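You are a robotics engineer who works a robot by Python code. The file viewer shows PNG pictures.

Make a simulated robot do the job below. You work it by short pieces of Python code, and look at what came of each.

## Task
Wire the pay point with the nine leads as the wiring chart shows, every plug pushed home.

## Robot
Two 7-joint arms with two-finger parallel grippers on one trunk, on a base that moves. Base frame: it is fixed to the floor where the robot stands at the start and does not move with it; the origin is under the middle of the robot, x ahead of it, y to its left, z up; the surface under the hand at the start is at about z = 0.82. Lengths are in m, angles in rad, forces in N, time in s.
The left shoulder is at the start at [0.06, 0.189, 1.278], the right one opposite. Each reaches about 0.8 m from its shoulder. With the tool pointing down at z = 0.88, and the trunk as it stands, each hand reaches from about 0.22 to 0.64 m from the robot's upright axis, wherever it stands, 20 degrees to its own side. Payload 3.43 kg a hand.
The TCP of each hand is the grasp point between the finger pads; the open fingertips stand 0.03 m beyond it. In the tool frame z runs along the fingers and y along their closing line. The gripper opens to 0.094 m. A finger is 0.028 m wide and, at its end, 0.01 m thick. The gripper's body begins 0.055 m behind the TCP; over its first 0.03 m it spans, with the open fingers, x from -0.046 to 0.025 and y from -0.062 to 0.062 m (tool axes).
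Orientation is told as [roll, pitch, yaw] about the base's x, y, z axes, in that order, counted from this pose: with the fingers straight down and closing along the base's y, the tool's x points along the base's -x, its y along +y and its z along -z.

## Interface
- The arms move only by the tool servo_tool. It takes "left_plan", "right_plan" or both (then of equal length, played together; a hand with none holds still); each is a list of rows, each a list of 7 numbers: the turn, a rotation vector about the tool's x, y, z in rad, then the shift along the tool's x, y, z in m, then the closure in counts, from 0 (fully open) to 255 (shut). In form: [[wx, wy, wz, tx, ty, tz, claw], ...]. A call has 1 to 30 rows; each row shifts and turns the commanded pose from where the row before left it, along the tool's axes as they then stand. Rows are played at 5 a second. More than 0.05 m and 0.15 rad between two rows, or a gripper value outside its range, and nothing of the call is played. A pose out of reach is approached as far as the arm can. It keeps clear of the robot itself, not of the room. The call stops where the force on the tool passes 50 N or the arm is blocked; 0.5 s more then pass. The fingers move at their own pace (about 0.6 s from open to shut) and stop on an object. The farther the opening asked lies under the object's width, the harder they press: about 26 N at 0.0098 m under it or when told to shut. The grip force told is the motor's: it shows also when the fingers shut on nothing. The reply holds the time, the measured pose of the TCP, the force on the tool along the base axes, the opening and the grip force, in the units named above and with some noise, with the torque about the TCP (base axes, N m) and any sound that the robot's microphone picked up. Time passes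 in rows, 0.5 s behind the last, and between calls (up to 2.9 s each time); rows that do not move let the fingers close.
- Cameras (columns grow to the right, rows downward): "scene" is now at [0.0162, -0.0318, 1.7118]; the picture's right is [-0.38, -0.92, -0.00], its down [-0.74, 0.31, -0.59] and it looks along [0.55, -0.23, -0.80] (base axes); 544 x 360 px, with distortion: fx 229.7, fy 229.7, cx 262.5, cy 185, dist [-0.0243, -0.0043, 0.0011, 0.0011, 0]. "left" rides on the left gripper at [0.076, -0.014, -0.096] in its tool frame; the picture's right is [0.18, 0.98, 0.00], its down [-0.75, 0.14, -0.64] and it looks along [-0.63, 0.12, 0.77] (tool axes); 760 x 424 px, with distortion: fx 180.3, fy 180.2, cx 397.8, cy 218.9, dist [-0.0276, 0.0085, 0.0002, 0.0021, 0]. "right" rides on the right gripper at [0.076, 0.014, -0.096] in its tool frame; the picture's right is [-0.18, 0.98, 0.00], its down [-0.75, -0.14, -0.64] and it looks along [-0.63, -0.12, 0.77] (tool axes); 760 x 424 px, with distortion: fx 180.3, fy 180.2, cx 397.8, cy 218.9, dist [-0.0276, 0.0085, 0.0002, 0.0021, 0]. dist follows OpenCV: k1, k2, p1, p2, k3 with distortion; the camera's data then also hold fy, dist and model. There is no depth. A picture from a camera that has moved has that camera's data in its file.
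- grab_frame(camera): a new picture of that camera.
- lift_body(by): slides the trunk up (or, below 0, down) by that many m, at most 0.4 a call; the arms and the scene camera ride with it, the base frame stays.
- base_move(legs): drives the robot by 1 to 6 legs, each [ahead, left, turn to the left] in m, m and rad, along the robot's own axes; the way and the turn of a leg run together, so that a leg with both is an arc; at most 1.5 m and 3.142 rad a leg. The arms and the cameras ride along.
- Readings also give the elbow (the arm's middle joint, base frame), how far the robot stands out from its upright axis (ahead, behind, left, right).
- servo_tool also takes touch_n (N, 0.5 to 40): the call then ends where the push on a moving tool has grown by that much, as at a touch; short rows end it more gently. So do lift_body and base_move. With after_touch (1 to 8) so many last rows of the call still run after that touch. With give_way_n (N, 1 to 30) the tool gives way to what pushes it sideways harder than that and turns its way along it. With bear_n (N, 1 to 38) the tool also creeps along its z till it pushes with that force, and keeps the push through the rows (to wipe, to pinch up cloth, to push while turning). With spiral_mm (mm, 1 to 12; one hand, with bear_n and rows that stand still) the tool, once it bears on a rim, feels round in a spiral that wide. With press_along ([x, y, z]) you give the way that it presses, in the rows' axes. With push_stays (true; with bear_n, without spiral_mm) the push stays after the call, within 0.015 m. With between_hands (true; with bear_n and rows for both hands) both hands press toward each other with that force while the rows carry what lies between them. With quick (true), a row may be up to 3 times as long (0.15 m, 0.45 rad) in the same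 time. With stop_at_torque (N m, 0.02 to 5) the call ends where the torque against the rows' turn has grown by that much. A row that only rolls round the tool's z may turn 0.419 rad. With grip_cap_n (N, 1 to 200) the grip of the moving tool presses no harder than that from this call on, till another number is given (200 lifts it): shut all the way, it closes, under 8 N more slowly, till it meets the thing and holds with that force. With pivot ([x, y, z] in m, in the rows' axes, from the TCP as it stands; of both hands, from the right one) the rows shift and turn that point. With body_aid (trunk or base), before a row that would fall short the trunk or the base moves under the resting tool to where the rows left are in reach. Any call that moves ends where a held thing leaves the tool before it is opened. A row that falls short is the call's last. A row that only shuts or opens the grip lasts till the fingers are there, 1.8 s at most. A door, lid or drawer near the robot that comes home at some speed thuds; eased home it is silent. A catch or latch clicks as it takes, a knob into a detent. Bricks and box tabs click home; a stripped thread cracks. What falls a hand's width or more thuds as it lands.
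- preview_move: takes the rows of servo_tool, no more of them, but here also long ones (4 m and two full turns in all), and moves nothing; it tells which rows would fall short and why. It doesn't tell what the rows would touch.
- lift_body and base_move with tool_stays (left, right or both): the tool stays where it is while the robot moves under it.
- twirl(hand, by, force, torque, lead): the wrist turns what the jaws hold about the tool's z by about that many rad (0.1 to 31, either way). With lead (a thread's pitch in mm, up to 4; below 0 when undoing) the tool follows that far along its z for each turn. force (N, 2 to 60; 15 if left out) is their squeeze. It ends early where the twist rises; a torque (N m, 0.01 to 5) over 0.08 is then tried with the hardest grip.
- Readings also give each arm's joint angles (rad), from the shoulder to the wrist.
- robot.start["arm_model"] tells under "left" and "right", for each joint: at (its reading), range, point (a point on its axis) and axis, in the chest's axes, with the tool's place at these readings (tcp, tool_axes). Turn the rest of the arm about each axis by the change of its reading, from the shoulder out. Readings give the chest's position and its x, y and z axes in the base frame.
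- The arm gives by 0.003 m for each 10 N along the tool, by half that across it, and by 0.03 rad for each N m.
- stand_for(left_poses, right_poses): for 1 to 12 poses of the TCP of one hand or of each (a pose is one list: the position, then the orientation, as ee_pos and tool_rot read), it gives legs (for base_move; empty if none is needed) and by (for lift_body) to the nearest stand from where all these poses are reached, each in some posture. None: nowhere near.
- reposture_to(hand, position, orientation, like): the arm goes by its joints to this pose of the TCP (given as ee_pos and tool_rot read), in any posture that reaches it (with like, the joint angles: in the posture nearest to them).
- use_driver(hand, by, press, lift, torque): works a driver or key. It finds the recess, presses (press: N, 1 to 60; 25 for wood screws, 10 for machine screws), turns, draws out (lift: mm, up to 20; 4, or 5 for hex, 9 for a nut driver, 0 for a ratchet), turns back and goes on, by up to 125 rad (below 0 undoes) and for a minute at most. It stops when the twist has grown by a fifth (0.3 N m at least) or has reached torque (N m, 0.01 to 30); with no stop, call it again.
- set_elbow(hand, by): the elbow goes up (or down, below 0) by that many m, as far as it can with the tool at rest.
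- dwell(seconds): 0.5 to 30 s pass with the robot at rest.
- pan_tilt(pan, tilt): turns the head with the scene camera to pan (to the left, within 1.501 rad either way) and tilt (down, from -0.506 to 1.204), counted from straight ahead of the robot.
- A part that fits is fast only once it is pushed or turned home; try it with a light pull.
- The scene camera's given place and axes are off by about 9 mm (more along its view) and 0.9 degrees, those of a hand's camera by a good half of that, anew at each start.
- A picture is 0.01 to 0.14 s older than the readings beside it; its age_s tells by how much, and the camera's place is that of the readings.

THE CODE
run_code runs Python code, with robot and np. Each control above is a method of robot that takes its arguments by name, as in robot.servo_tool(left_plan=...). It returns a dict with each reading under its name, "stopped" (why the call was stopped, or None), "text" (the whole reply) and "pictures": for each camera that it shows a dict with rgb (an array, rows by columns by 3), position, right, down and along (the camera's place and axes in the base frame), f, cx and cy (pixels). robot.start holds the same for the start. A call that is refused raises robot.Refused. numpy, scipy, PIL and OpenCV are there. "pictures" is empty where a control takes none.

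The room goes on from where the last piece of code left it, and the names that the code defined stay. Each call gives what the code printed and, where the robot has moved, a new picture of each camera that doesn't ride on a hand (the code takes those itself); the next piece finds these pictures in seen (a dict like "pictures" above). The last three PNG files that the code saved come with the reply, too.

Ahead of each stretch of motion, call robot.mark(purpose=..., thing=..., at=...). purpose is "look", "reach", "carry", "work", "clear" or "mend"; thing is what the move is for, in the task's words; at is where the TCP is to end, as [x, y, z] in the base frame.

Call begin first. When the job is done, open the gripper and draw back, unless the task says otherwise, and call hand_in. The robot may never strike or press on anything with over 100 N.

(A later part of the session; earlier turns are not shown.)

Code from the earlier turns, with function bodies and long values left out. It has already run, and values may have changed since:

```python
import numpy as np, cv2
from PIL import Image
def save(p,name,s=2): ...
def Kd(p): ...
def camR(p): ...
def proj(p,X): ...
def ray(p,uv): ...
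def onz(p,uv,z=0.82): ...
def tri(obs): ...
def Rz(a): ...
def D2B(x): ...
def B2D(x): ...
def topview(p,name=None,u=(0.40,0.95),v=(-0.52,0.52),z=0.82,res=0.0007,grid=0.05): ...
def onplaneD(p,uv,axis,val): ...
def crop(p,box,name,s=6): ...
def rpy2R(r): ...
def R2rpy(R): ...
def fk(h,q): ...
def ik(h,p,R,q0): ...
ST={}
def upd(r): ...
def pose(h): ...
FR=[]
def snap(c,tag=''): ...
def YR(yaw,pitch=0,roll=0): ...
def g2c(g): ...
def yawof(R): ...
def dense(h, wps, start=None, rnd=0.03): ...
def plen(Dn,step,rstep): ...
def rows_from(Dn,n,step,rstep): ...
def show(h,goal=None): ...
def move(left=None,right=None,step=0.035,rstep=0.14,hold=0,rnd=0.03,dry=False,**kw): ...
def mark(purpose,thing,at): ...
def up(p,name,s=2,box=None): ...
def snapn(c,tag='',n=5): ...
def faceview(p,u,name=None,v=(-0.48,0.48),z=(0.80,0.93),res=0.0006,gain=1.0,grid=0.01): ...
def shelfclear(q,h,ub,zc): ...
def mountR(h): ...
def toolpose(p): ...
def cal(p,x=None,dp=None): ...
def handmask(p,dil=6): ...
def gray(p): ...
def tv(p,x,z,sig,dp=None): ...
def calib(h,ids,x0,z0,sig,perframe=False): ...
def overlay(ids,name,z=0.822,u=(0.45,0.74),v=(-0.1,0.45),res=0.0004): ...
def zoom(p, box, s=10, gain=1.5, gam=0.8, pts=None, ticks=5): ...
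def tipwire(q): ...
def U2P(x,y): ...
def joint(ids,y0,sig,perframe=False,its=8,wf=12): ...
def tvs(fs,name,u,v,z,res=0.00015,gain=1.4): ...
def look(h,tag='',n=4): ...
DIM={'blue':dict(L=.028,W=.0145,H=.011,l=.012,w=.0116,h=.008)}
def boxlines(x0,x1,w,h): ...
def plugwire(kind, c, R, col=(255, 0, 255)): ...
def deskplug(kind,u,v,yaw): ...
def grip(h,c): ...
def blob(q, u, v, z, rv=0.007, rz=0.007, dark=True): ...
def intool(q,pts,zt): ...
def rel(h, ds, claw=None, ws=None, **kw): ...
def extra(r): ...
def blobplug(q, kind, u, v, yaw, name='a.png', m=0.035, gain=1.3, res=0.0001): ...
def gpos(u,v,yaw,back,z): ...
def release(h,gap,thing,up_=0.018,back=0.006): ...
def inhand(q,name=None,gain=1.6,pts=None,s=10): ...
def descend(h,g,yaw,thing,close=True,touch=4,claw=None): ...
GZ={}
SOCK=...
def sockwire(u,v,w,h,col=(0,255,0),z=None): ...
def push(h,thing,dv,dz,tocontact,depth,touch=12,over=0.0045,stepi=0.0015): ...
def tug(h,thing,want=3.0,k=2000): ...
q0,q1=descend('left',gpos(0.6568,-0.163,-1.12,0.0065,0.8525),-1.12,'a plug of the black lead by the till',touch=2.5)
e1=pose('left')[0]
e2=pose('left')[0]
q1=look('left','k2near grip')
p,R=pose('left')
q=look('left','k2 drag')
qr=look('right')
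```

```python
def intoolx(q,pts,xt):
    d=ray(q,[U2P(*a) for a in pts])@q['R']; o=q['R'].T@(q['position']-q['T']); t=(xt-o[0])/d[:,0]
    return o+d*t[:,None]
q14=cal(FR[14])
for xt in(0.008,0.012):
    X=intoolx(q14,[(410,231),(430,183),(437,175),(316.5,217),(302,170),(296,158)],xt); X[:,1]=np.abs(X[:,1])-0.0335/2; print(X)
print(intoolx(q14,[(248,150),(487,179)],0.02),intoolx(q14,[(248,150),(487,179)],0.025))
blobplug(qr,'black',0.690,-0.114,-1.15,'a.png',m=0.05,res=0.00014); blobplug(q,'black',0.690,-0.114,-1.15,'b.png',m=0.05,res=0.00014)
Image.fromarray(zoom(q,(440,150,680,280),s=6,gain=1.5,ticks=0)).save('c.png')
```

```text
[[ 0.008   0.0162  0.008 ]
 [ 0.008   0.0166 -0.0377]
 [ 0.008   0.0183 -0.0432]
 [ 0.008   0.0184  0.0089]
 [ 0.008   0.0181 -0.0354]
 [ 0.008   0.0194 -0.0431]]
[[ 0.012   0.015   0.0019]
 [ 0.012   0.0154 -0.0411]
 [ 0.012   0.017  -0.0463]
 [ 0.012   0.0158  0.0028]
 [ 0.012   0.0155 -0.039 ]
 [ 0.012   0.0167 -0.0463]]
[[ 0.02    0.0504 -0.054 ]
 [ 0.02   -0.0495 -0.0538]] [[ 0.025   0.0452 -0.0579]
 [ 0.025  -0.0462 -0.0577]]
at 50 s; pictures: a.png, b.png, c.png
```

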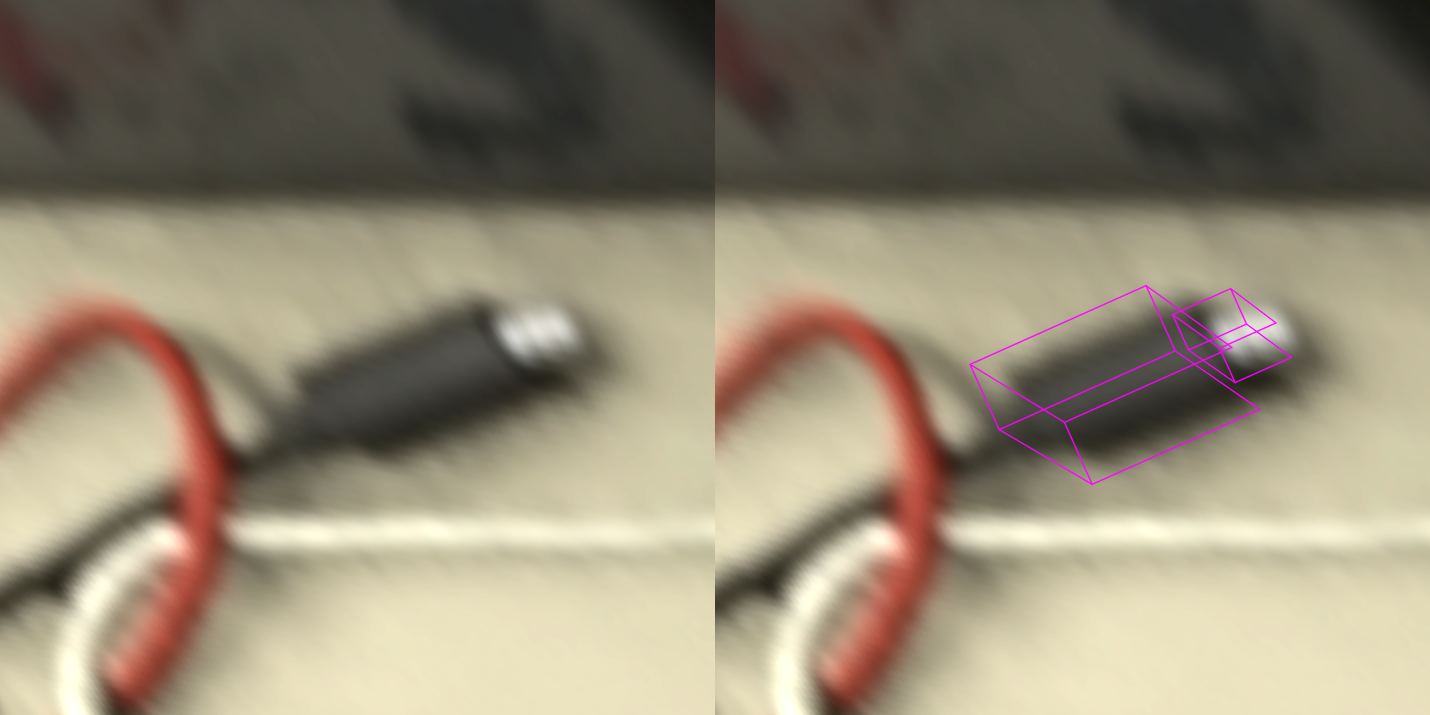

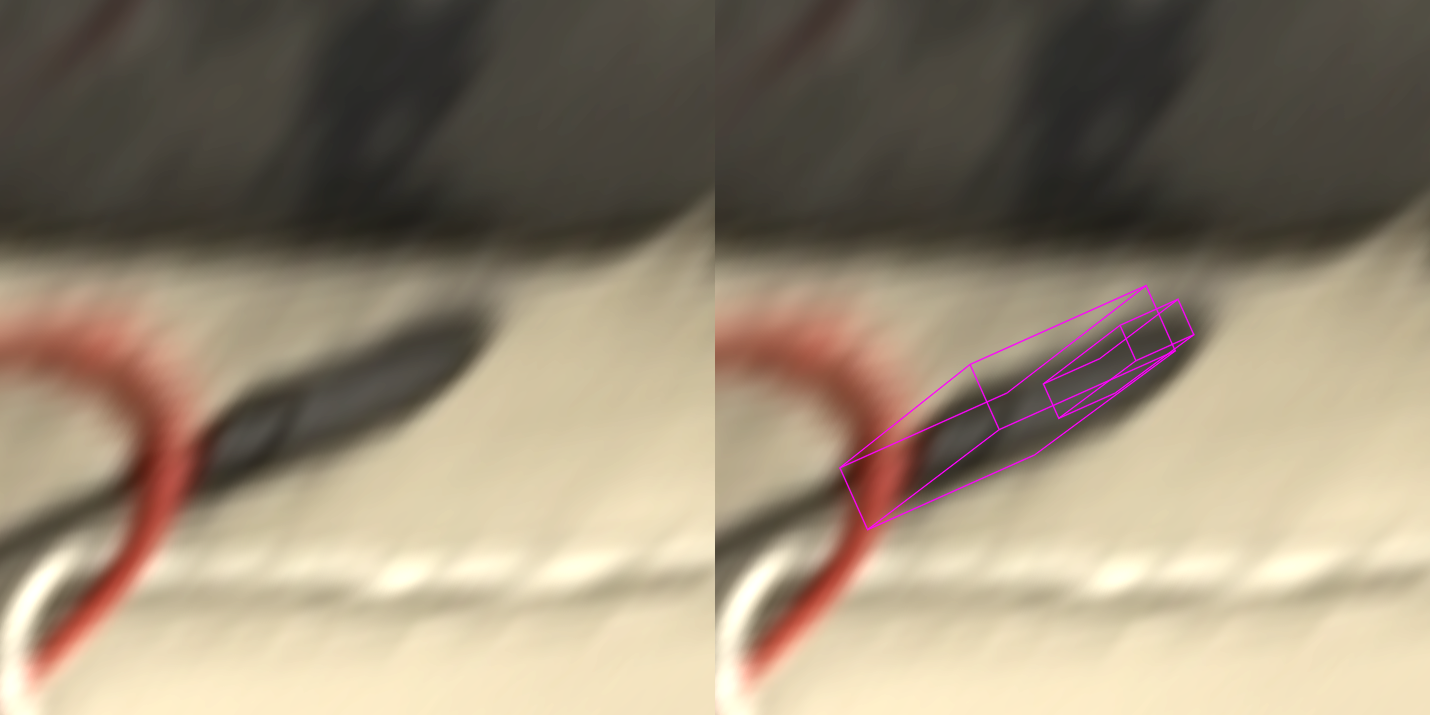

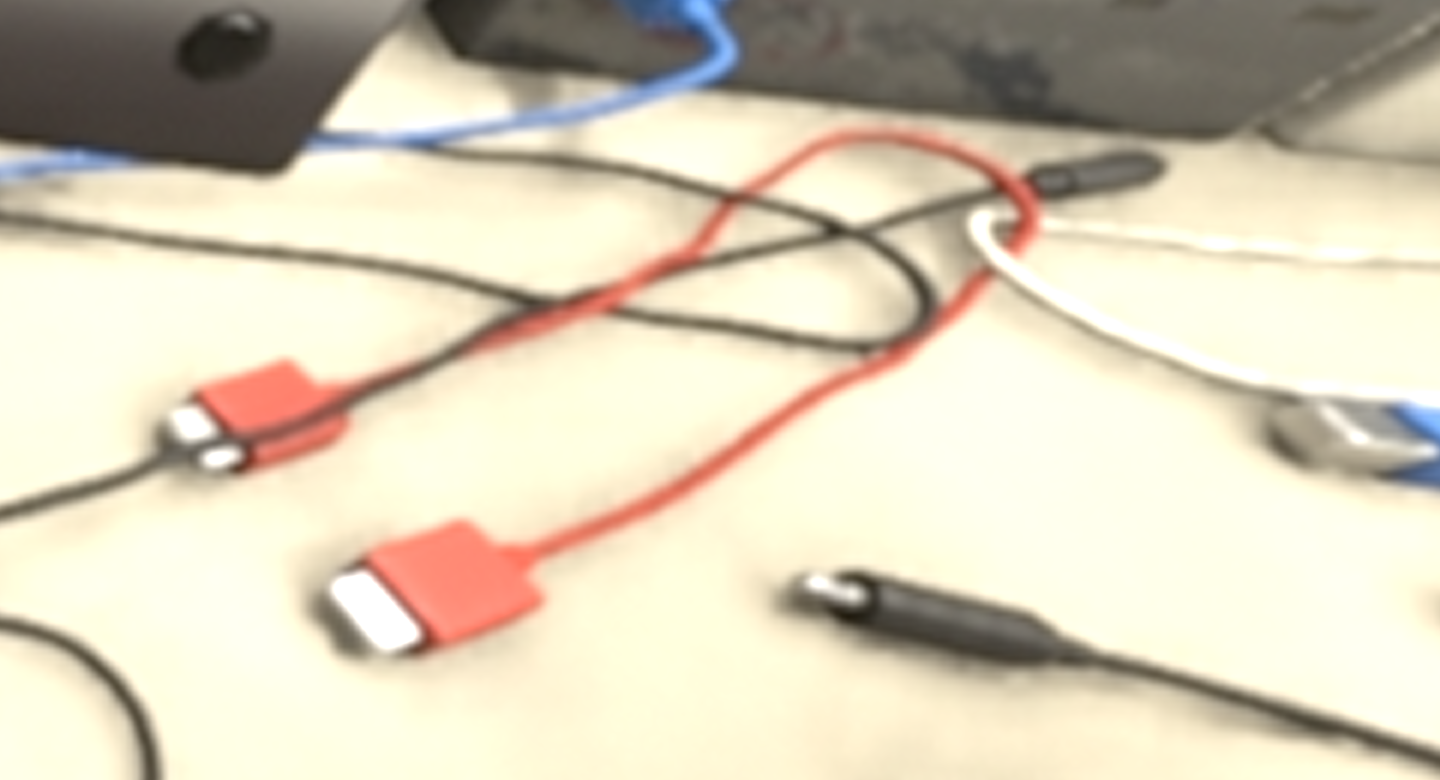

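```python
T=np.array([0.695,0.3205,0.8885])
mark('carry','black lead to ROUTER 12 V',T)
r=move([([0.60,0.29,0.915],YR(0),255),([0.665,0.3205,0.8885],YR(0),255),(T,YR(0),255)],step=0.025,rnd=0.025)
q=look('left','r12_standoff'); show('left')
up(q,'a.png'); Image.fromarray(np.hstack([inhand(q,gain=1.8),inhand(q,gain=1.8,pts=sockwire(*SOCK['r12'],0.006,0.006))])).save('b.png')
faceview(q,0.7305,'c.png',v=(0.16,0.44),z=(0.81,0.91),res=0.0002,gain=1.6)
```

```text
left: p=[0.6957 0.322  0.8867] rpy=[ 0.001 -0.002  0.001] F=[-0.4  0.3 -0.9] M=[ 0.    0.   -0.02] gap=0.0106 gf=26.5 err_mm=[ 0.7  1.5 -1.8]
left: p=[0.6952 0.3216 0.8853] rpy=[-0.0002 -0.0031  0.0041] F=[-0.4  0.3 -0.9] M=[ 0.    0.   -0.02] gap=0.0106 gf=26.5
at 52 s; pictures: scene, a.png, b.png, c.png
```

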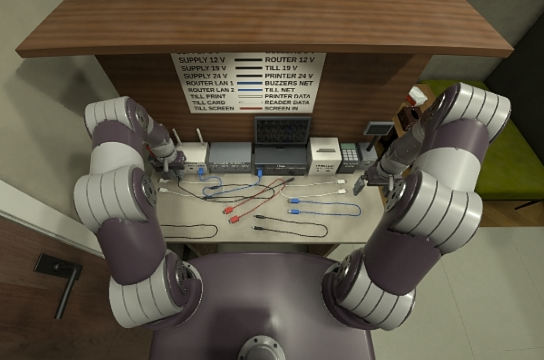

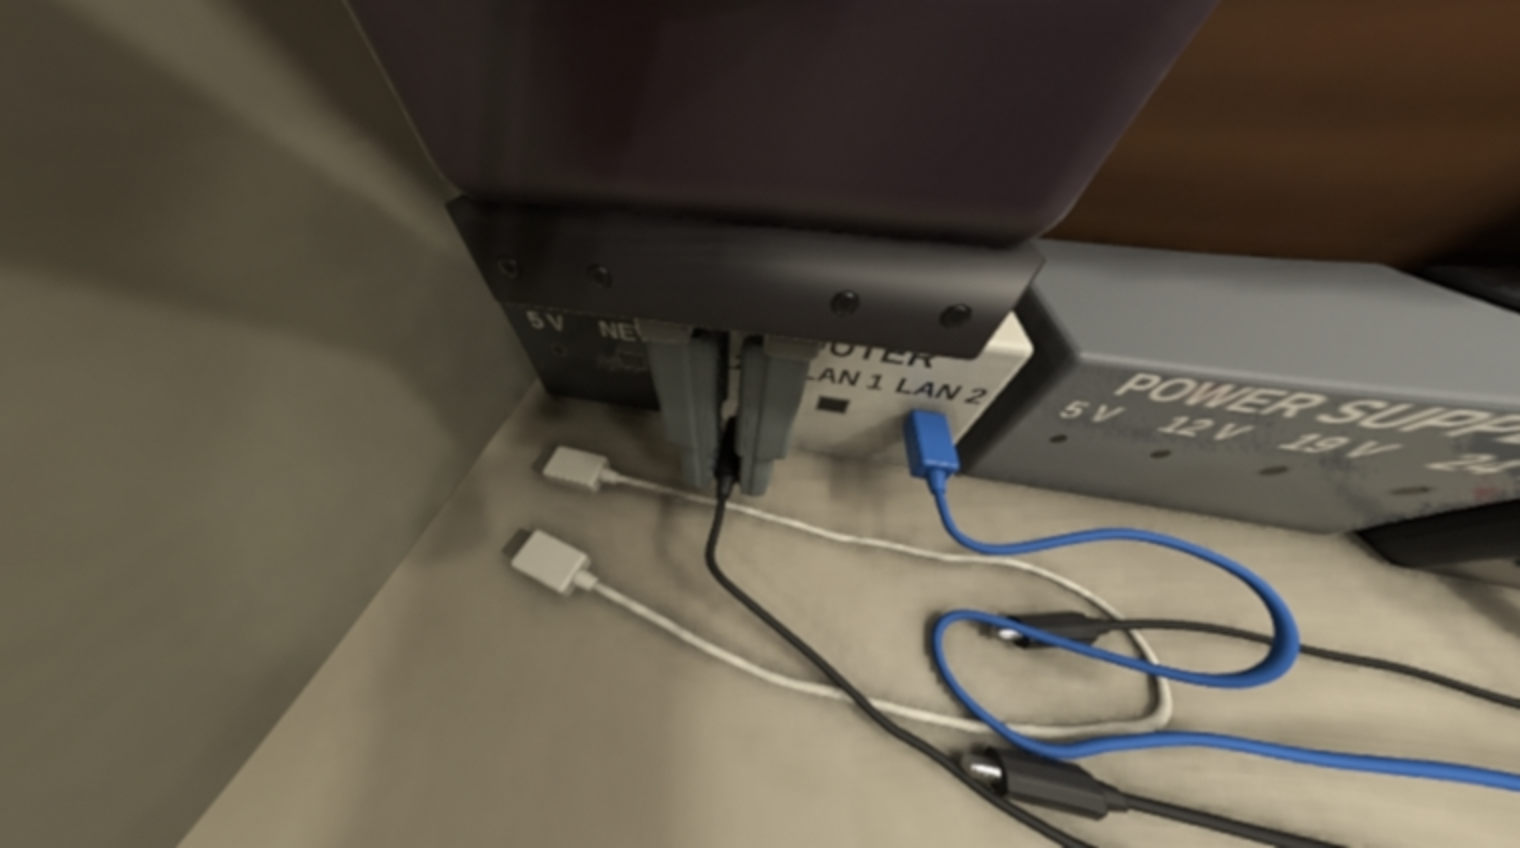

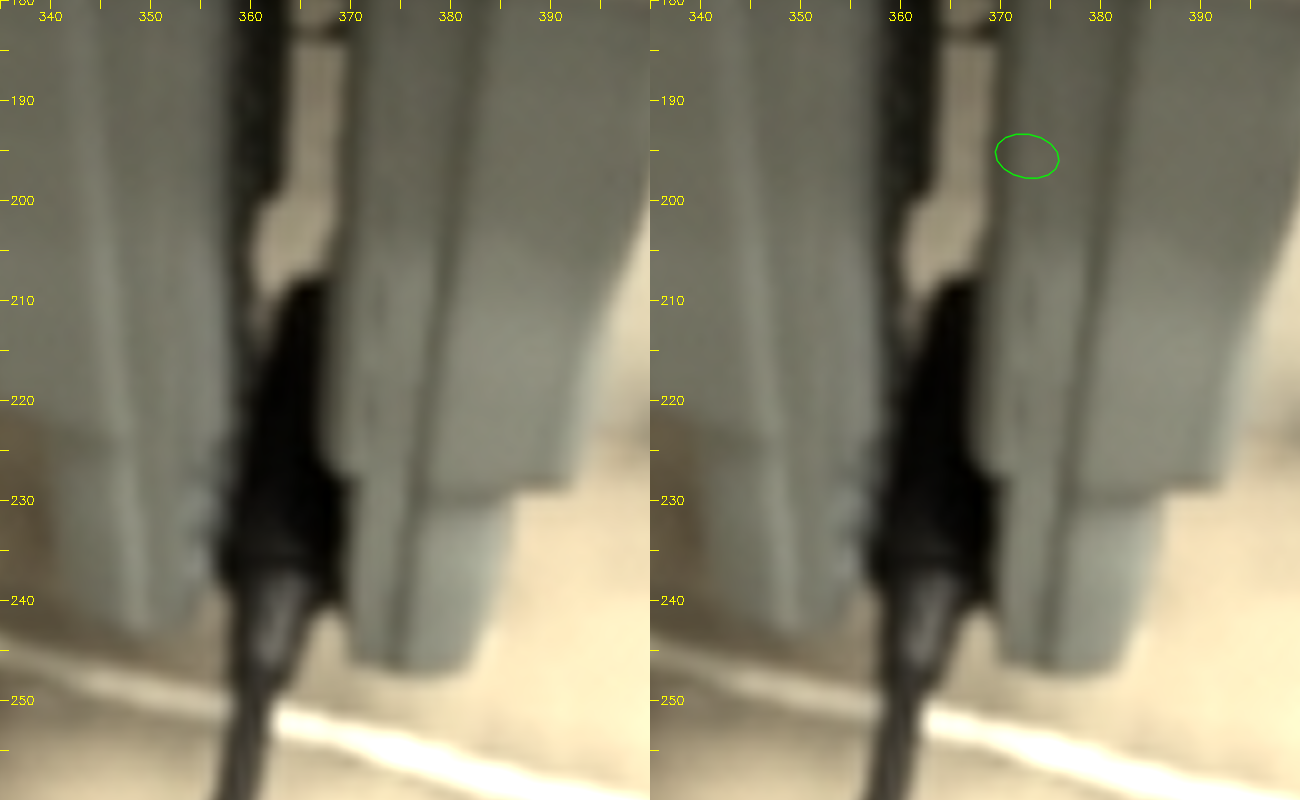

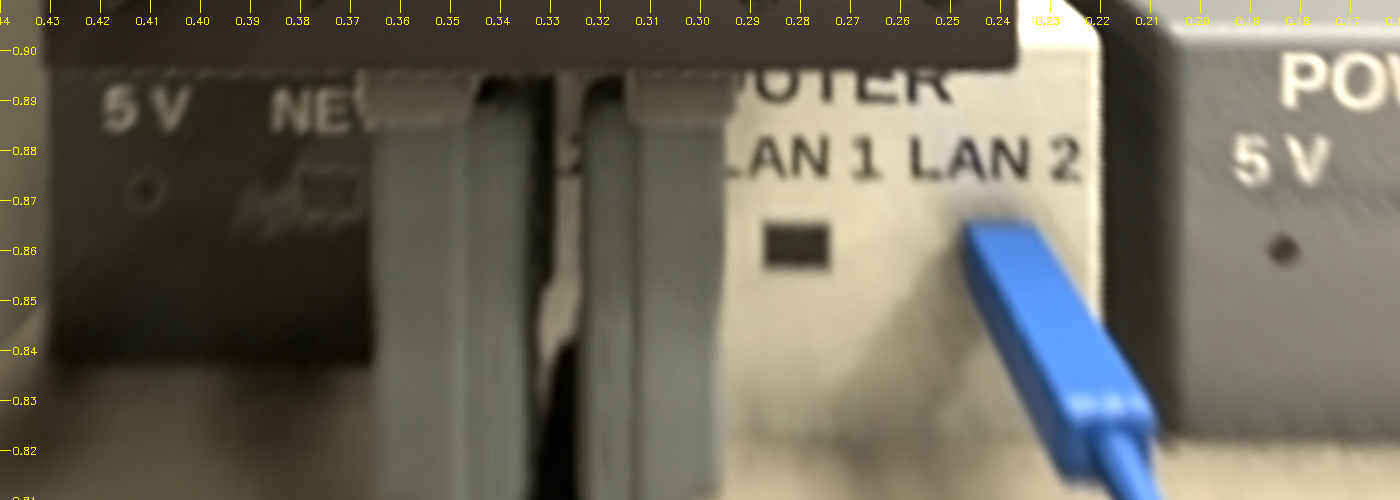

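```python
q=push('left','black plug into ROUTER 12 V',-0.0009,0.0025,0.0073,0.0095,touch=9)
inhand(q,'a.png',gain=2.0); faceview(q,0.7305,'c.png',v=(0.16,0.44),z=(0.81,0.91),res=0.0002,gain=1.6)
```

```text
>> stopped in row 11 (left hand): the force on the tool changed by as much as was asked; the commanded pose now lies on the row's line, as far along as the tool got | stopped in row 11 (left hand): the force on the tool changed by as much as was asked; the commanded pose now lies on the row's line, as far along as the tool got
left: p=[0.7092 0.3204 0.8895] rpy=[0.    0.007 0.005] F=[-2.5  1.7  2.9] M=[ 0.04 -0.    0.  ] gap=0.0106 gf=26.2
went [14.  -1.2  4.2] of 16.8
left: p=[0.7095 0.3208 0.8901] rpy=[0.0006 0.0036 0.0084] F=[-2.5  1.7  2.9] M=[ 0.04 -0.    0.  ] gap=0.0106 gf=26.2
at 55 s; pictures: scene, a.png, c.png
```

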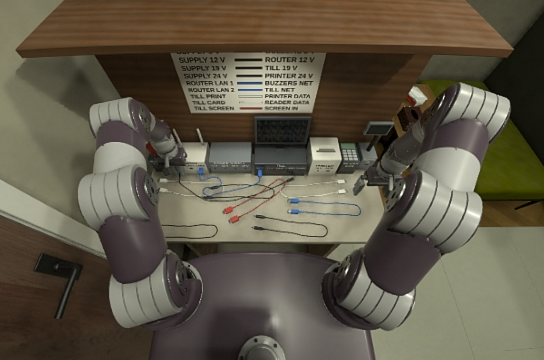

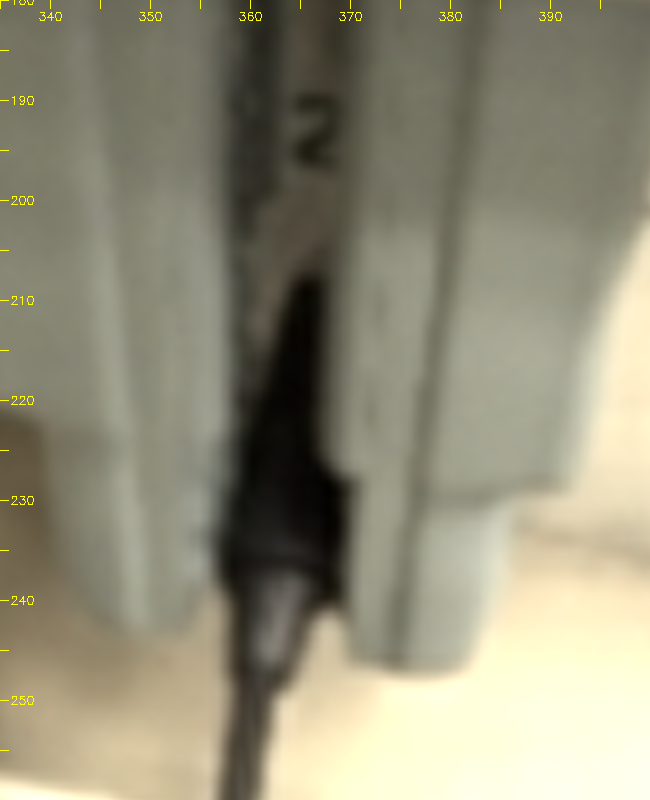

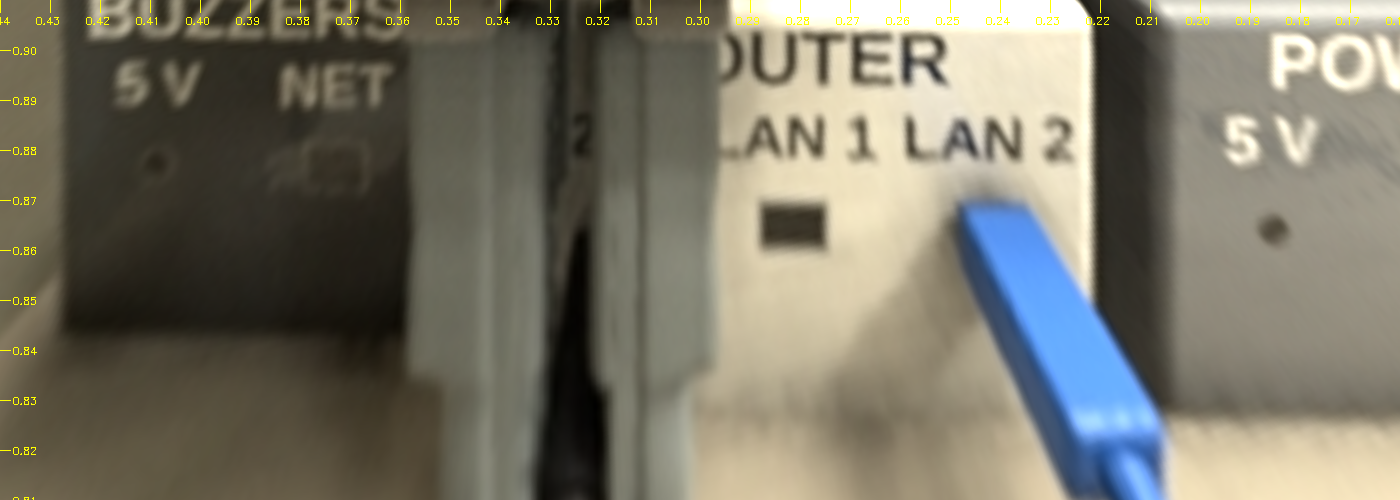

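```python
def push2(h,thing,left,touch=14,stepi=0.0012,kf=(6000,3300)):
    F=B2D(ST[h+'_ft_force']); p,R=pose(h); mark('work',thing,p+[left,0,0])
    r=rel(h,[[stepi,F[1]/kf[0],F[2]/kf[1]]]+[[stepi,0,0]]*int(np.ceil((left+0.006)/stepi)-1),touch_n=touch)
    print('went',np.round((pose(h)[0]-p)*1000,1)); q=look(h,thing); show(h); return q
q=push2('left','black plug into ROUTER 12 V',0.005)
inhand(q,'a.png',gain=2.0); faceview(q,0.7305,'c.png',v=(0.16,0.44),z=(0.81,0.91),res=0.0002,gain=1.6)
```

```text
>> stopped in row 10 (left hand): the force on the tool changed by as much as was asked; the commanded pose now lies on the row's line, as far along as the tool got | heard: snap | stopped in row 10 (left hand): the force on the tool changed by as much as was asked; the commanded pose now lies on the row's line, as far along as the tool got
left: p=[0.7158 0.3197 0.8895] rpy=[0.002 0.017 0.006] F=[-4.4  2.   2.6] M=[0.08 0.03 0.03] gap=0.0106 gf=26.2
went [ 6.3 -1.1 -0.6]
left: p=[0.7137 0.3198 0.8895] rpy=[0.0011 0.0142 0.0088] F=[-4.4  2.   2.6] M=[0.08 0.03 0.03] gap=0.0106 gf=26.2
at 58 s; pictures: scene, a.png, c.png
```

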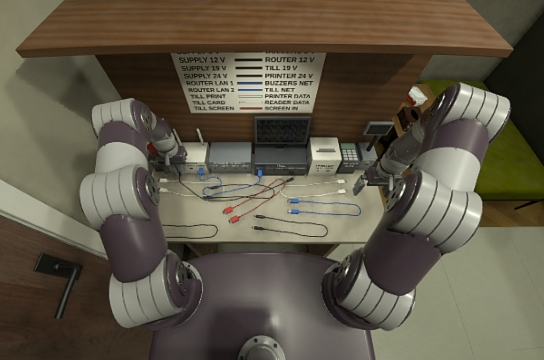

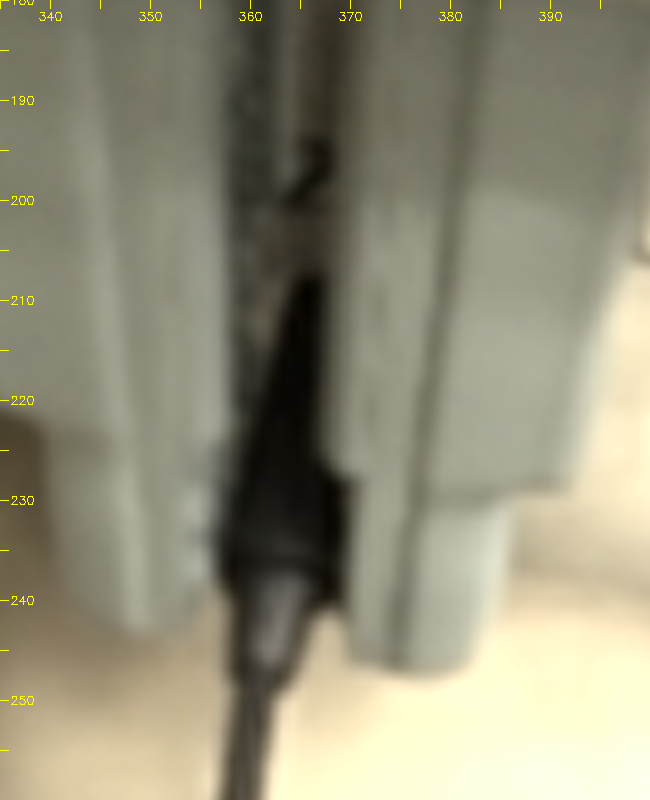

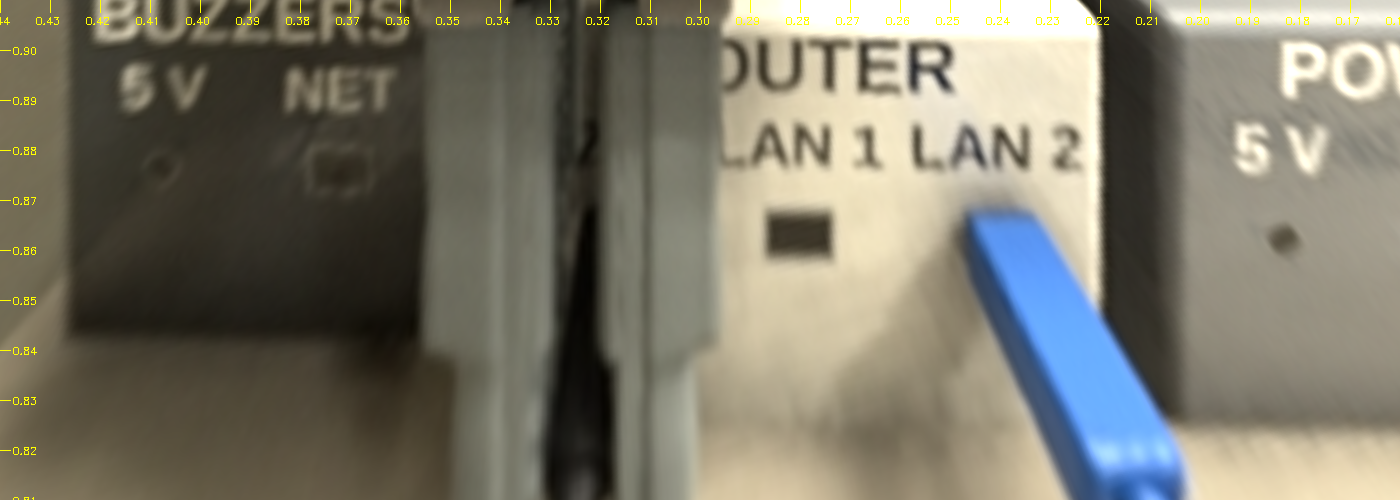

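```python
tug('left','black plug in ROUTER 12 V',want=2.0)
q=look('left','r12_done'); show('left'); qr=look('right')
DIM['black']=dict(L=.026,W=.011,H=.011,l=.010,w=.0055,h=.0055)
blobplug(qr,'black',0.690,-0.116,-1.15,'a.png',m=0.05,res=0.00014)
inhand(q,'b.png',gain=2.0); topview(snapn('scene',n=3),'c.png')
```

```text
left: p=[0.7152 0.3199 0.8891] rpy=[ 0.003  0.    -0.003] F=[ 2.8  0.9 -0.9] M=[-0.   -0.04  0.04] gap=0.0106 gf=25.6
left: p=[0.7124 0.3202 0.8897] rpy=[ 0.002  -0.0032 -0.0002] F=[ 2.8  0.9 -0.9] M=[-0.   -0.04  0.04] gap=0.0106 gf=25.6
at 59 s; pictures: scene, a.png, b.png, c.png
```

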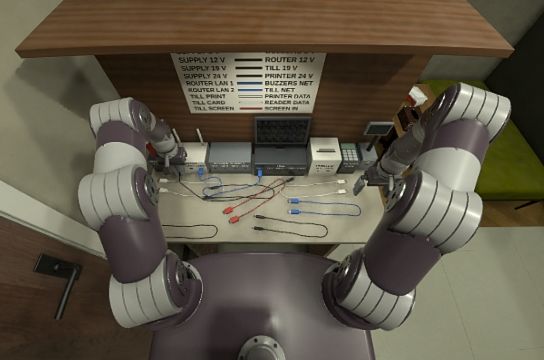

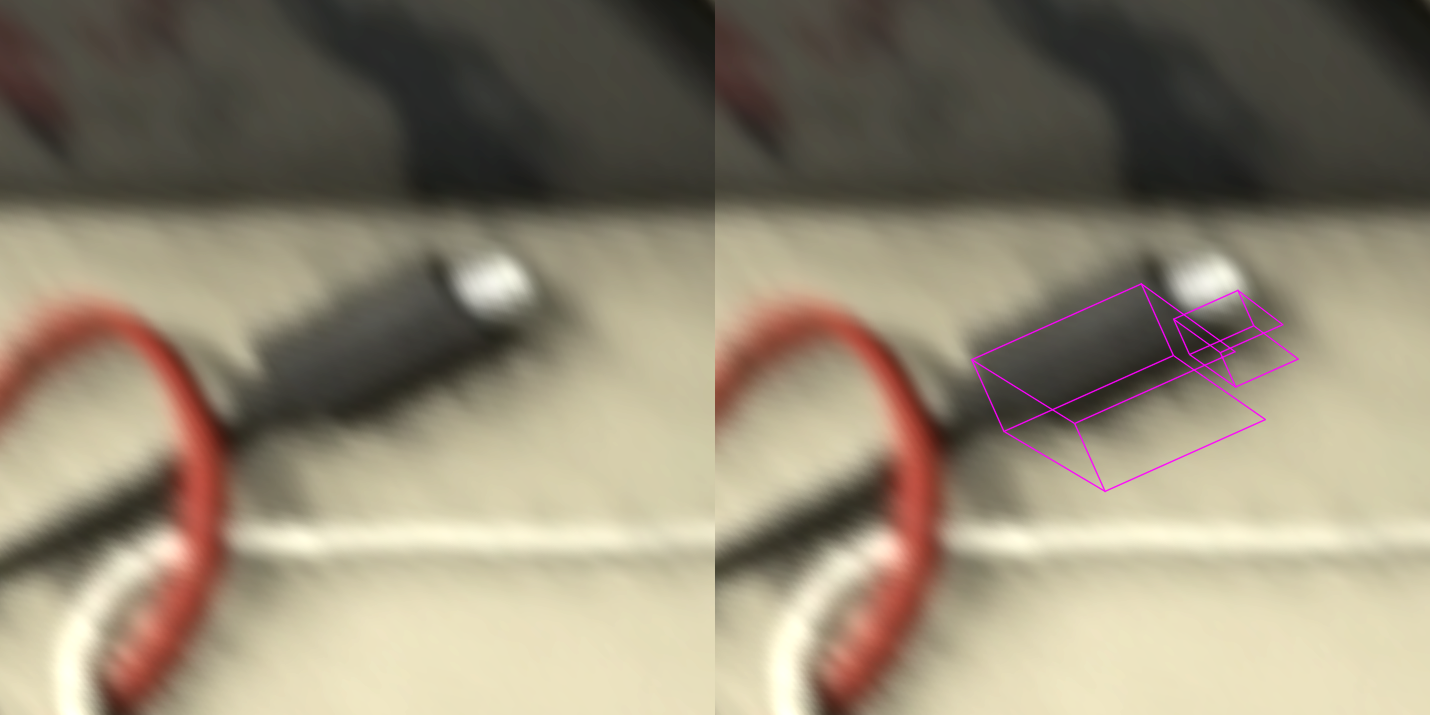

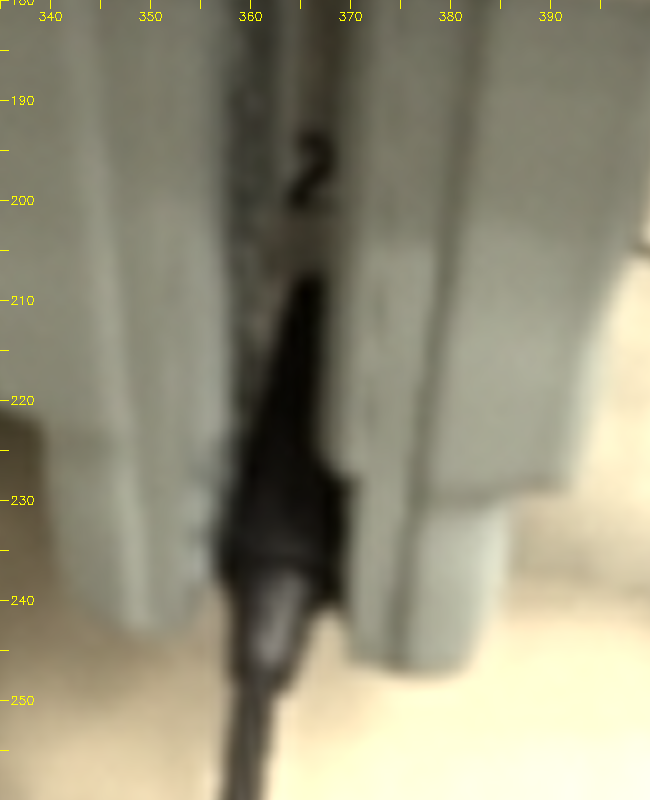

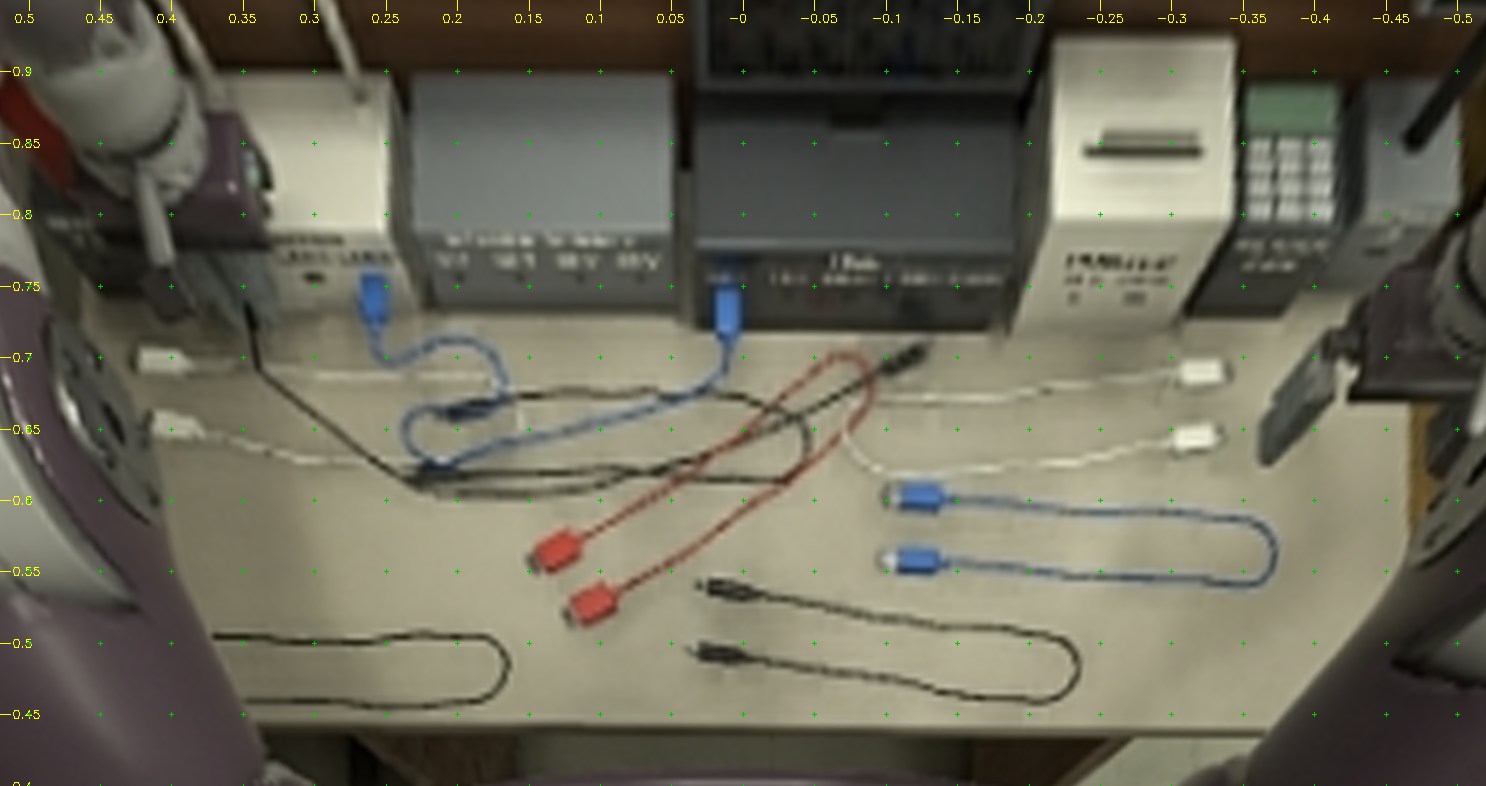

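```python
DIM['usb']=dict(L=.026,W=.017,H=.008,l=.011,w=.012,h=.0045)
a=blobplug(cal(FR[29]),'usb',0.6865,-0.319,-1.48,None,m=0.03,res=0.0001,gain=1.0); b=blobplug(cal(FR[29]),'usb',0.642,-0.315,-1.40,None,m=0.03,res=0.0001,gain=1.0)
Image.fromarray(np.vstack([a,b])).save('a.png')
k=[p['id'] for p in FR if p['tag']=='park2'][0]
Image.fromarray(np.vstack([faceview(cal(FR[i]),0.726,v=(-0.46,-0.24),z=(0.81,0.91),res=0.00025,gain=2) for i in (10,29,k)])).save('b.png')
Image.fromarray(np.vstack([faceview(cal(FR[i]),0.743,v=(-0.46,-0.24),z=(0.81,0.91),res=0.00025,gain=2) for i in (10,4,k)])).save('c.png')
```

```text
at 59 s; pictures: a.png, b.png, c.png
```

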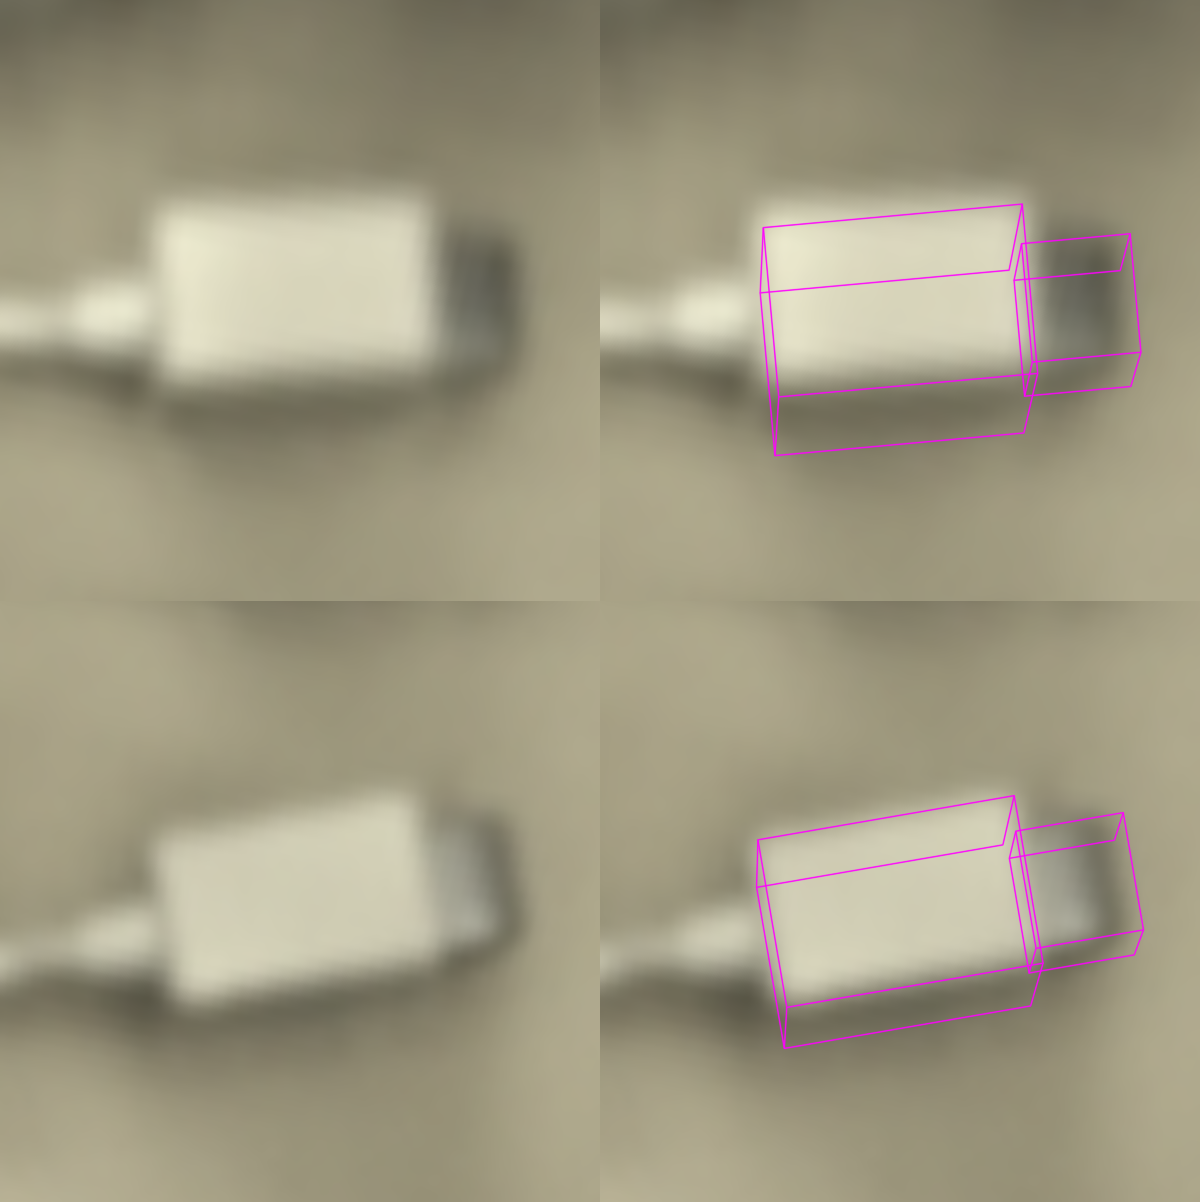

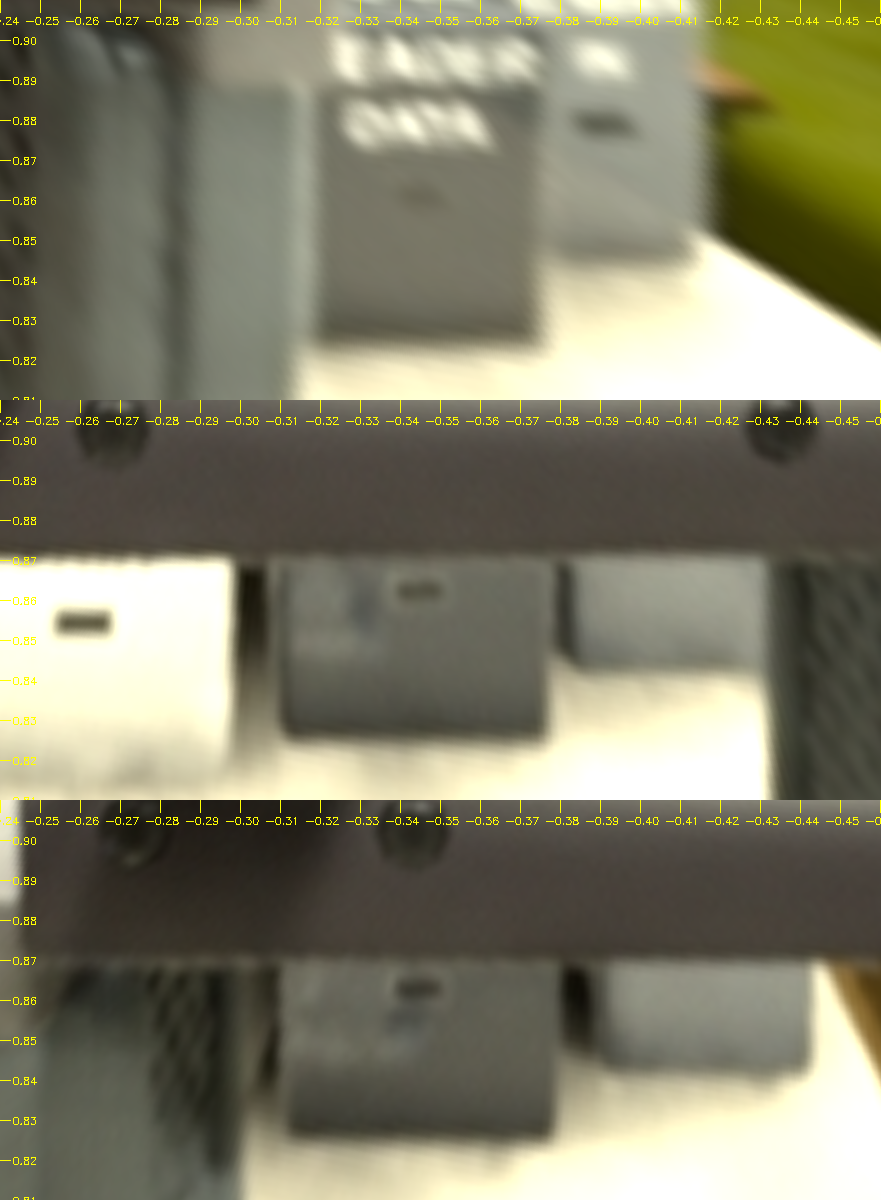

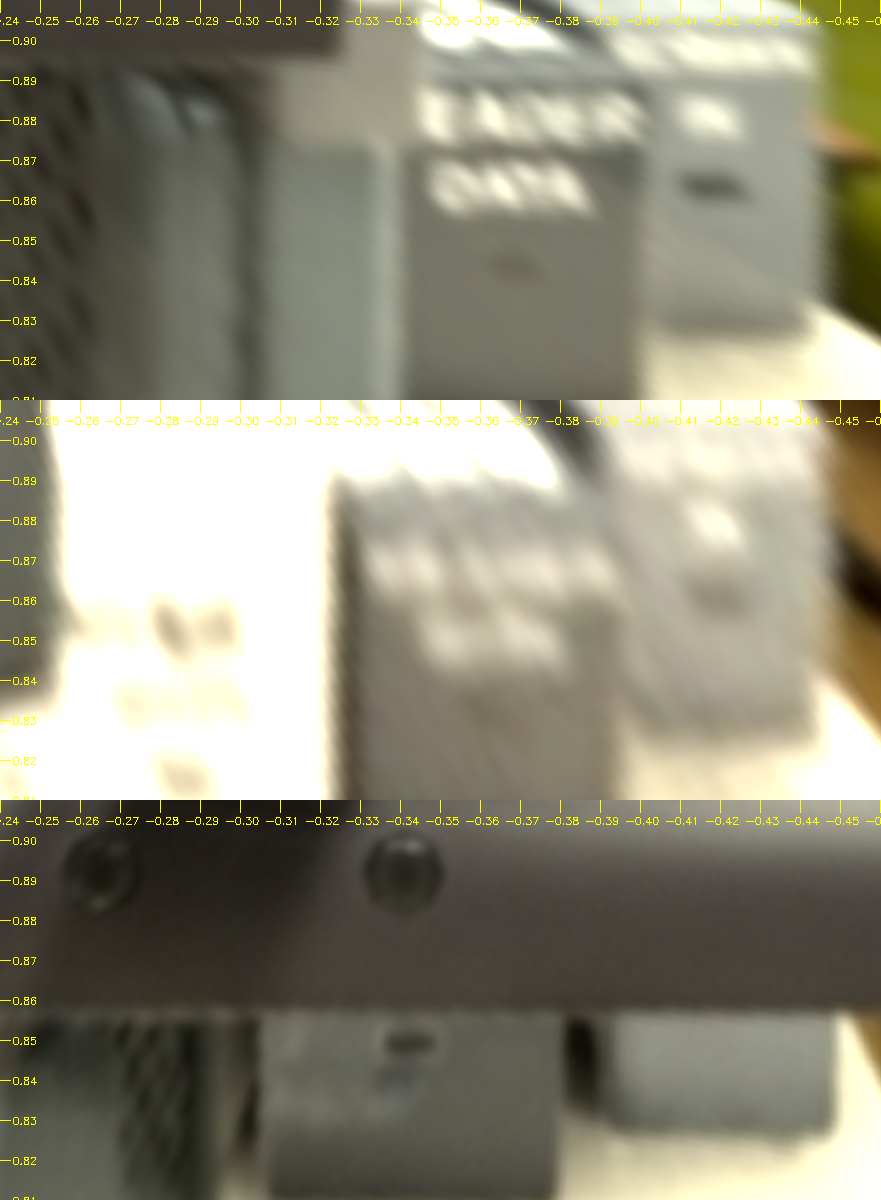

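```python
Sx=[p for p in FR if p['cam']=='scene']; print([(p['id'],p['tag']) for p in Sx])
Image.fromarray(np.hstack([np.asarray(Image.fromarray(Sx[-2]['rgb']).crop((130,110,230,190)).resize((800,640),Image.BICUBIC)),np.asarray(Image.fromarray(FR[20]['rgb'] if FR[20]['cam']=='scene' else Sx[-2]['rgb']).crop((310,100,410,180)).resize((800,640),Image.BICUBIC))])).save('a.png')
q10=cal(FR[10]); q2=cal(FR[2])
Image.fromarray(np.hstack([zoom(q10,(500,0,650,150),s=5,ticks=5),zoom(q2,(470,120,560,195),s=10,ticks=5)])).save('b.png')
print(intoolx(q14,[(232,95),(520,117)],0.025))
i26=[p['id'] for p in FR if p['tag']=='tnet_standoff'][0]; i19=19
print([(p['id'],p['cam'],p['tag']) for p in FR[18:27]])
```

```text
[(0, 'start'), (3, 'stand'), (6, 'low1'), (11, 'low1'), (20, ''), (38, ''), (44, '')]
[[ 0.025   0.04   -0.0785]
 [ 0.025  -0.0438 -0.0789]]
[(18, 'left', 'b1far_grip'), (19, 'left', 'lan2_standoff'), (20, 'scene', ''), (21, 'left', 'lan2_touch'), (22, 'left', 'lan2_push'), (23, 'left', 'b1near_hover'), (24, 'left', 'the other plug of the blue lead down'), (25, 'left', 'the other plug of the blue lead grip'), (26, 'left', 'tnet_standoff')]
at 59 s; pictures: a.png, b.png
```

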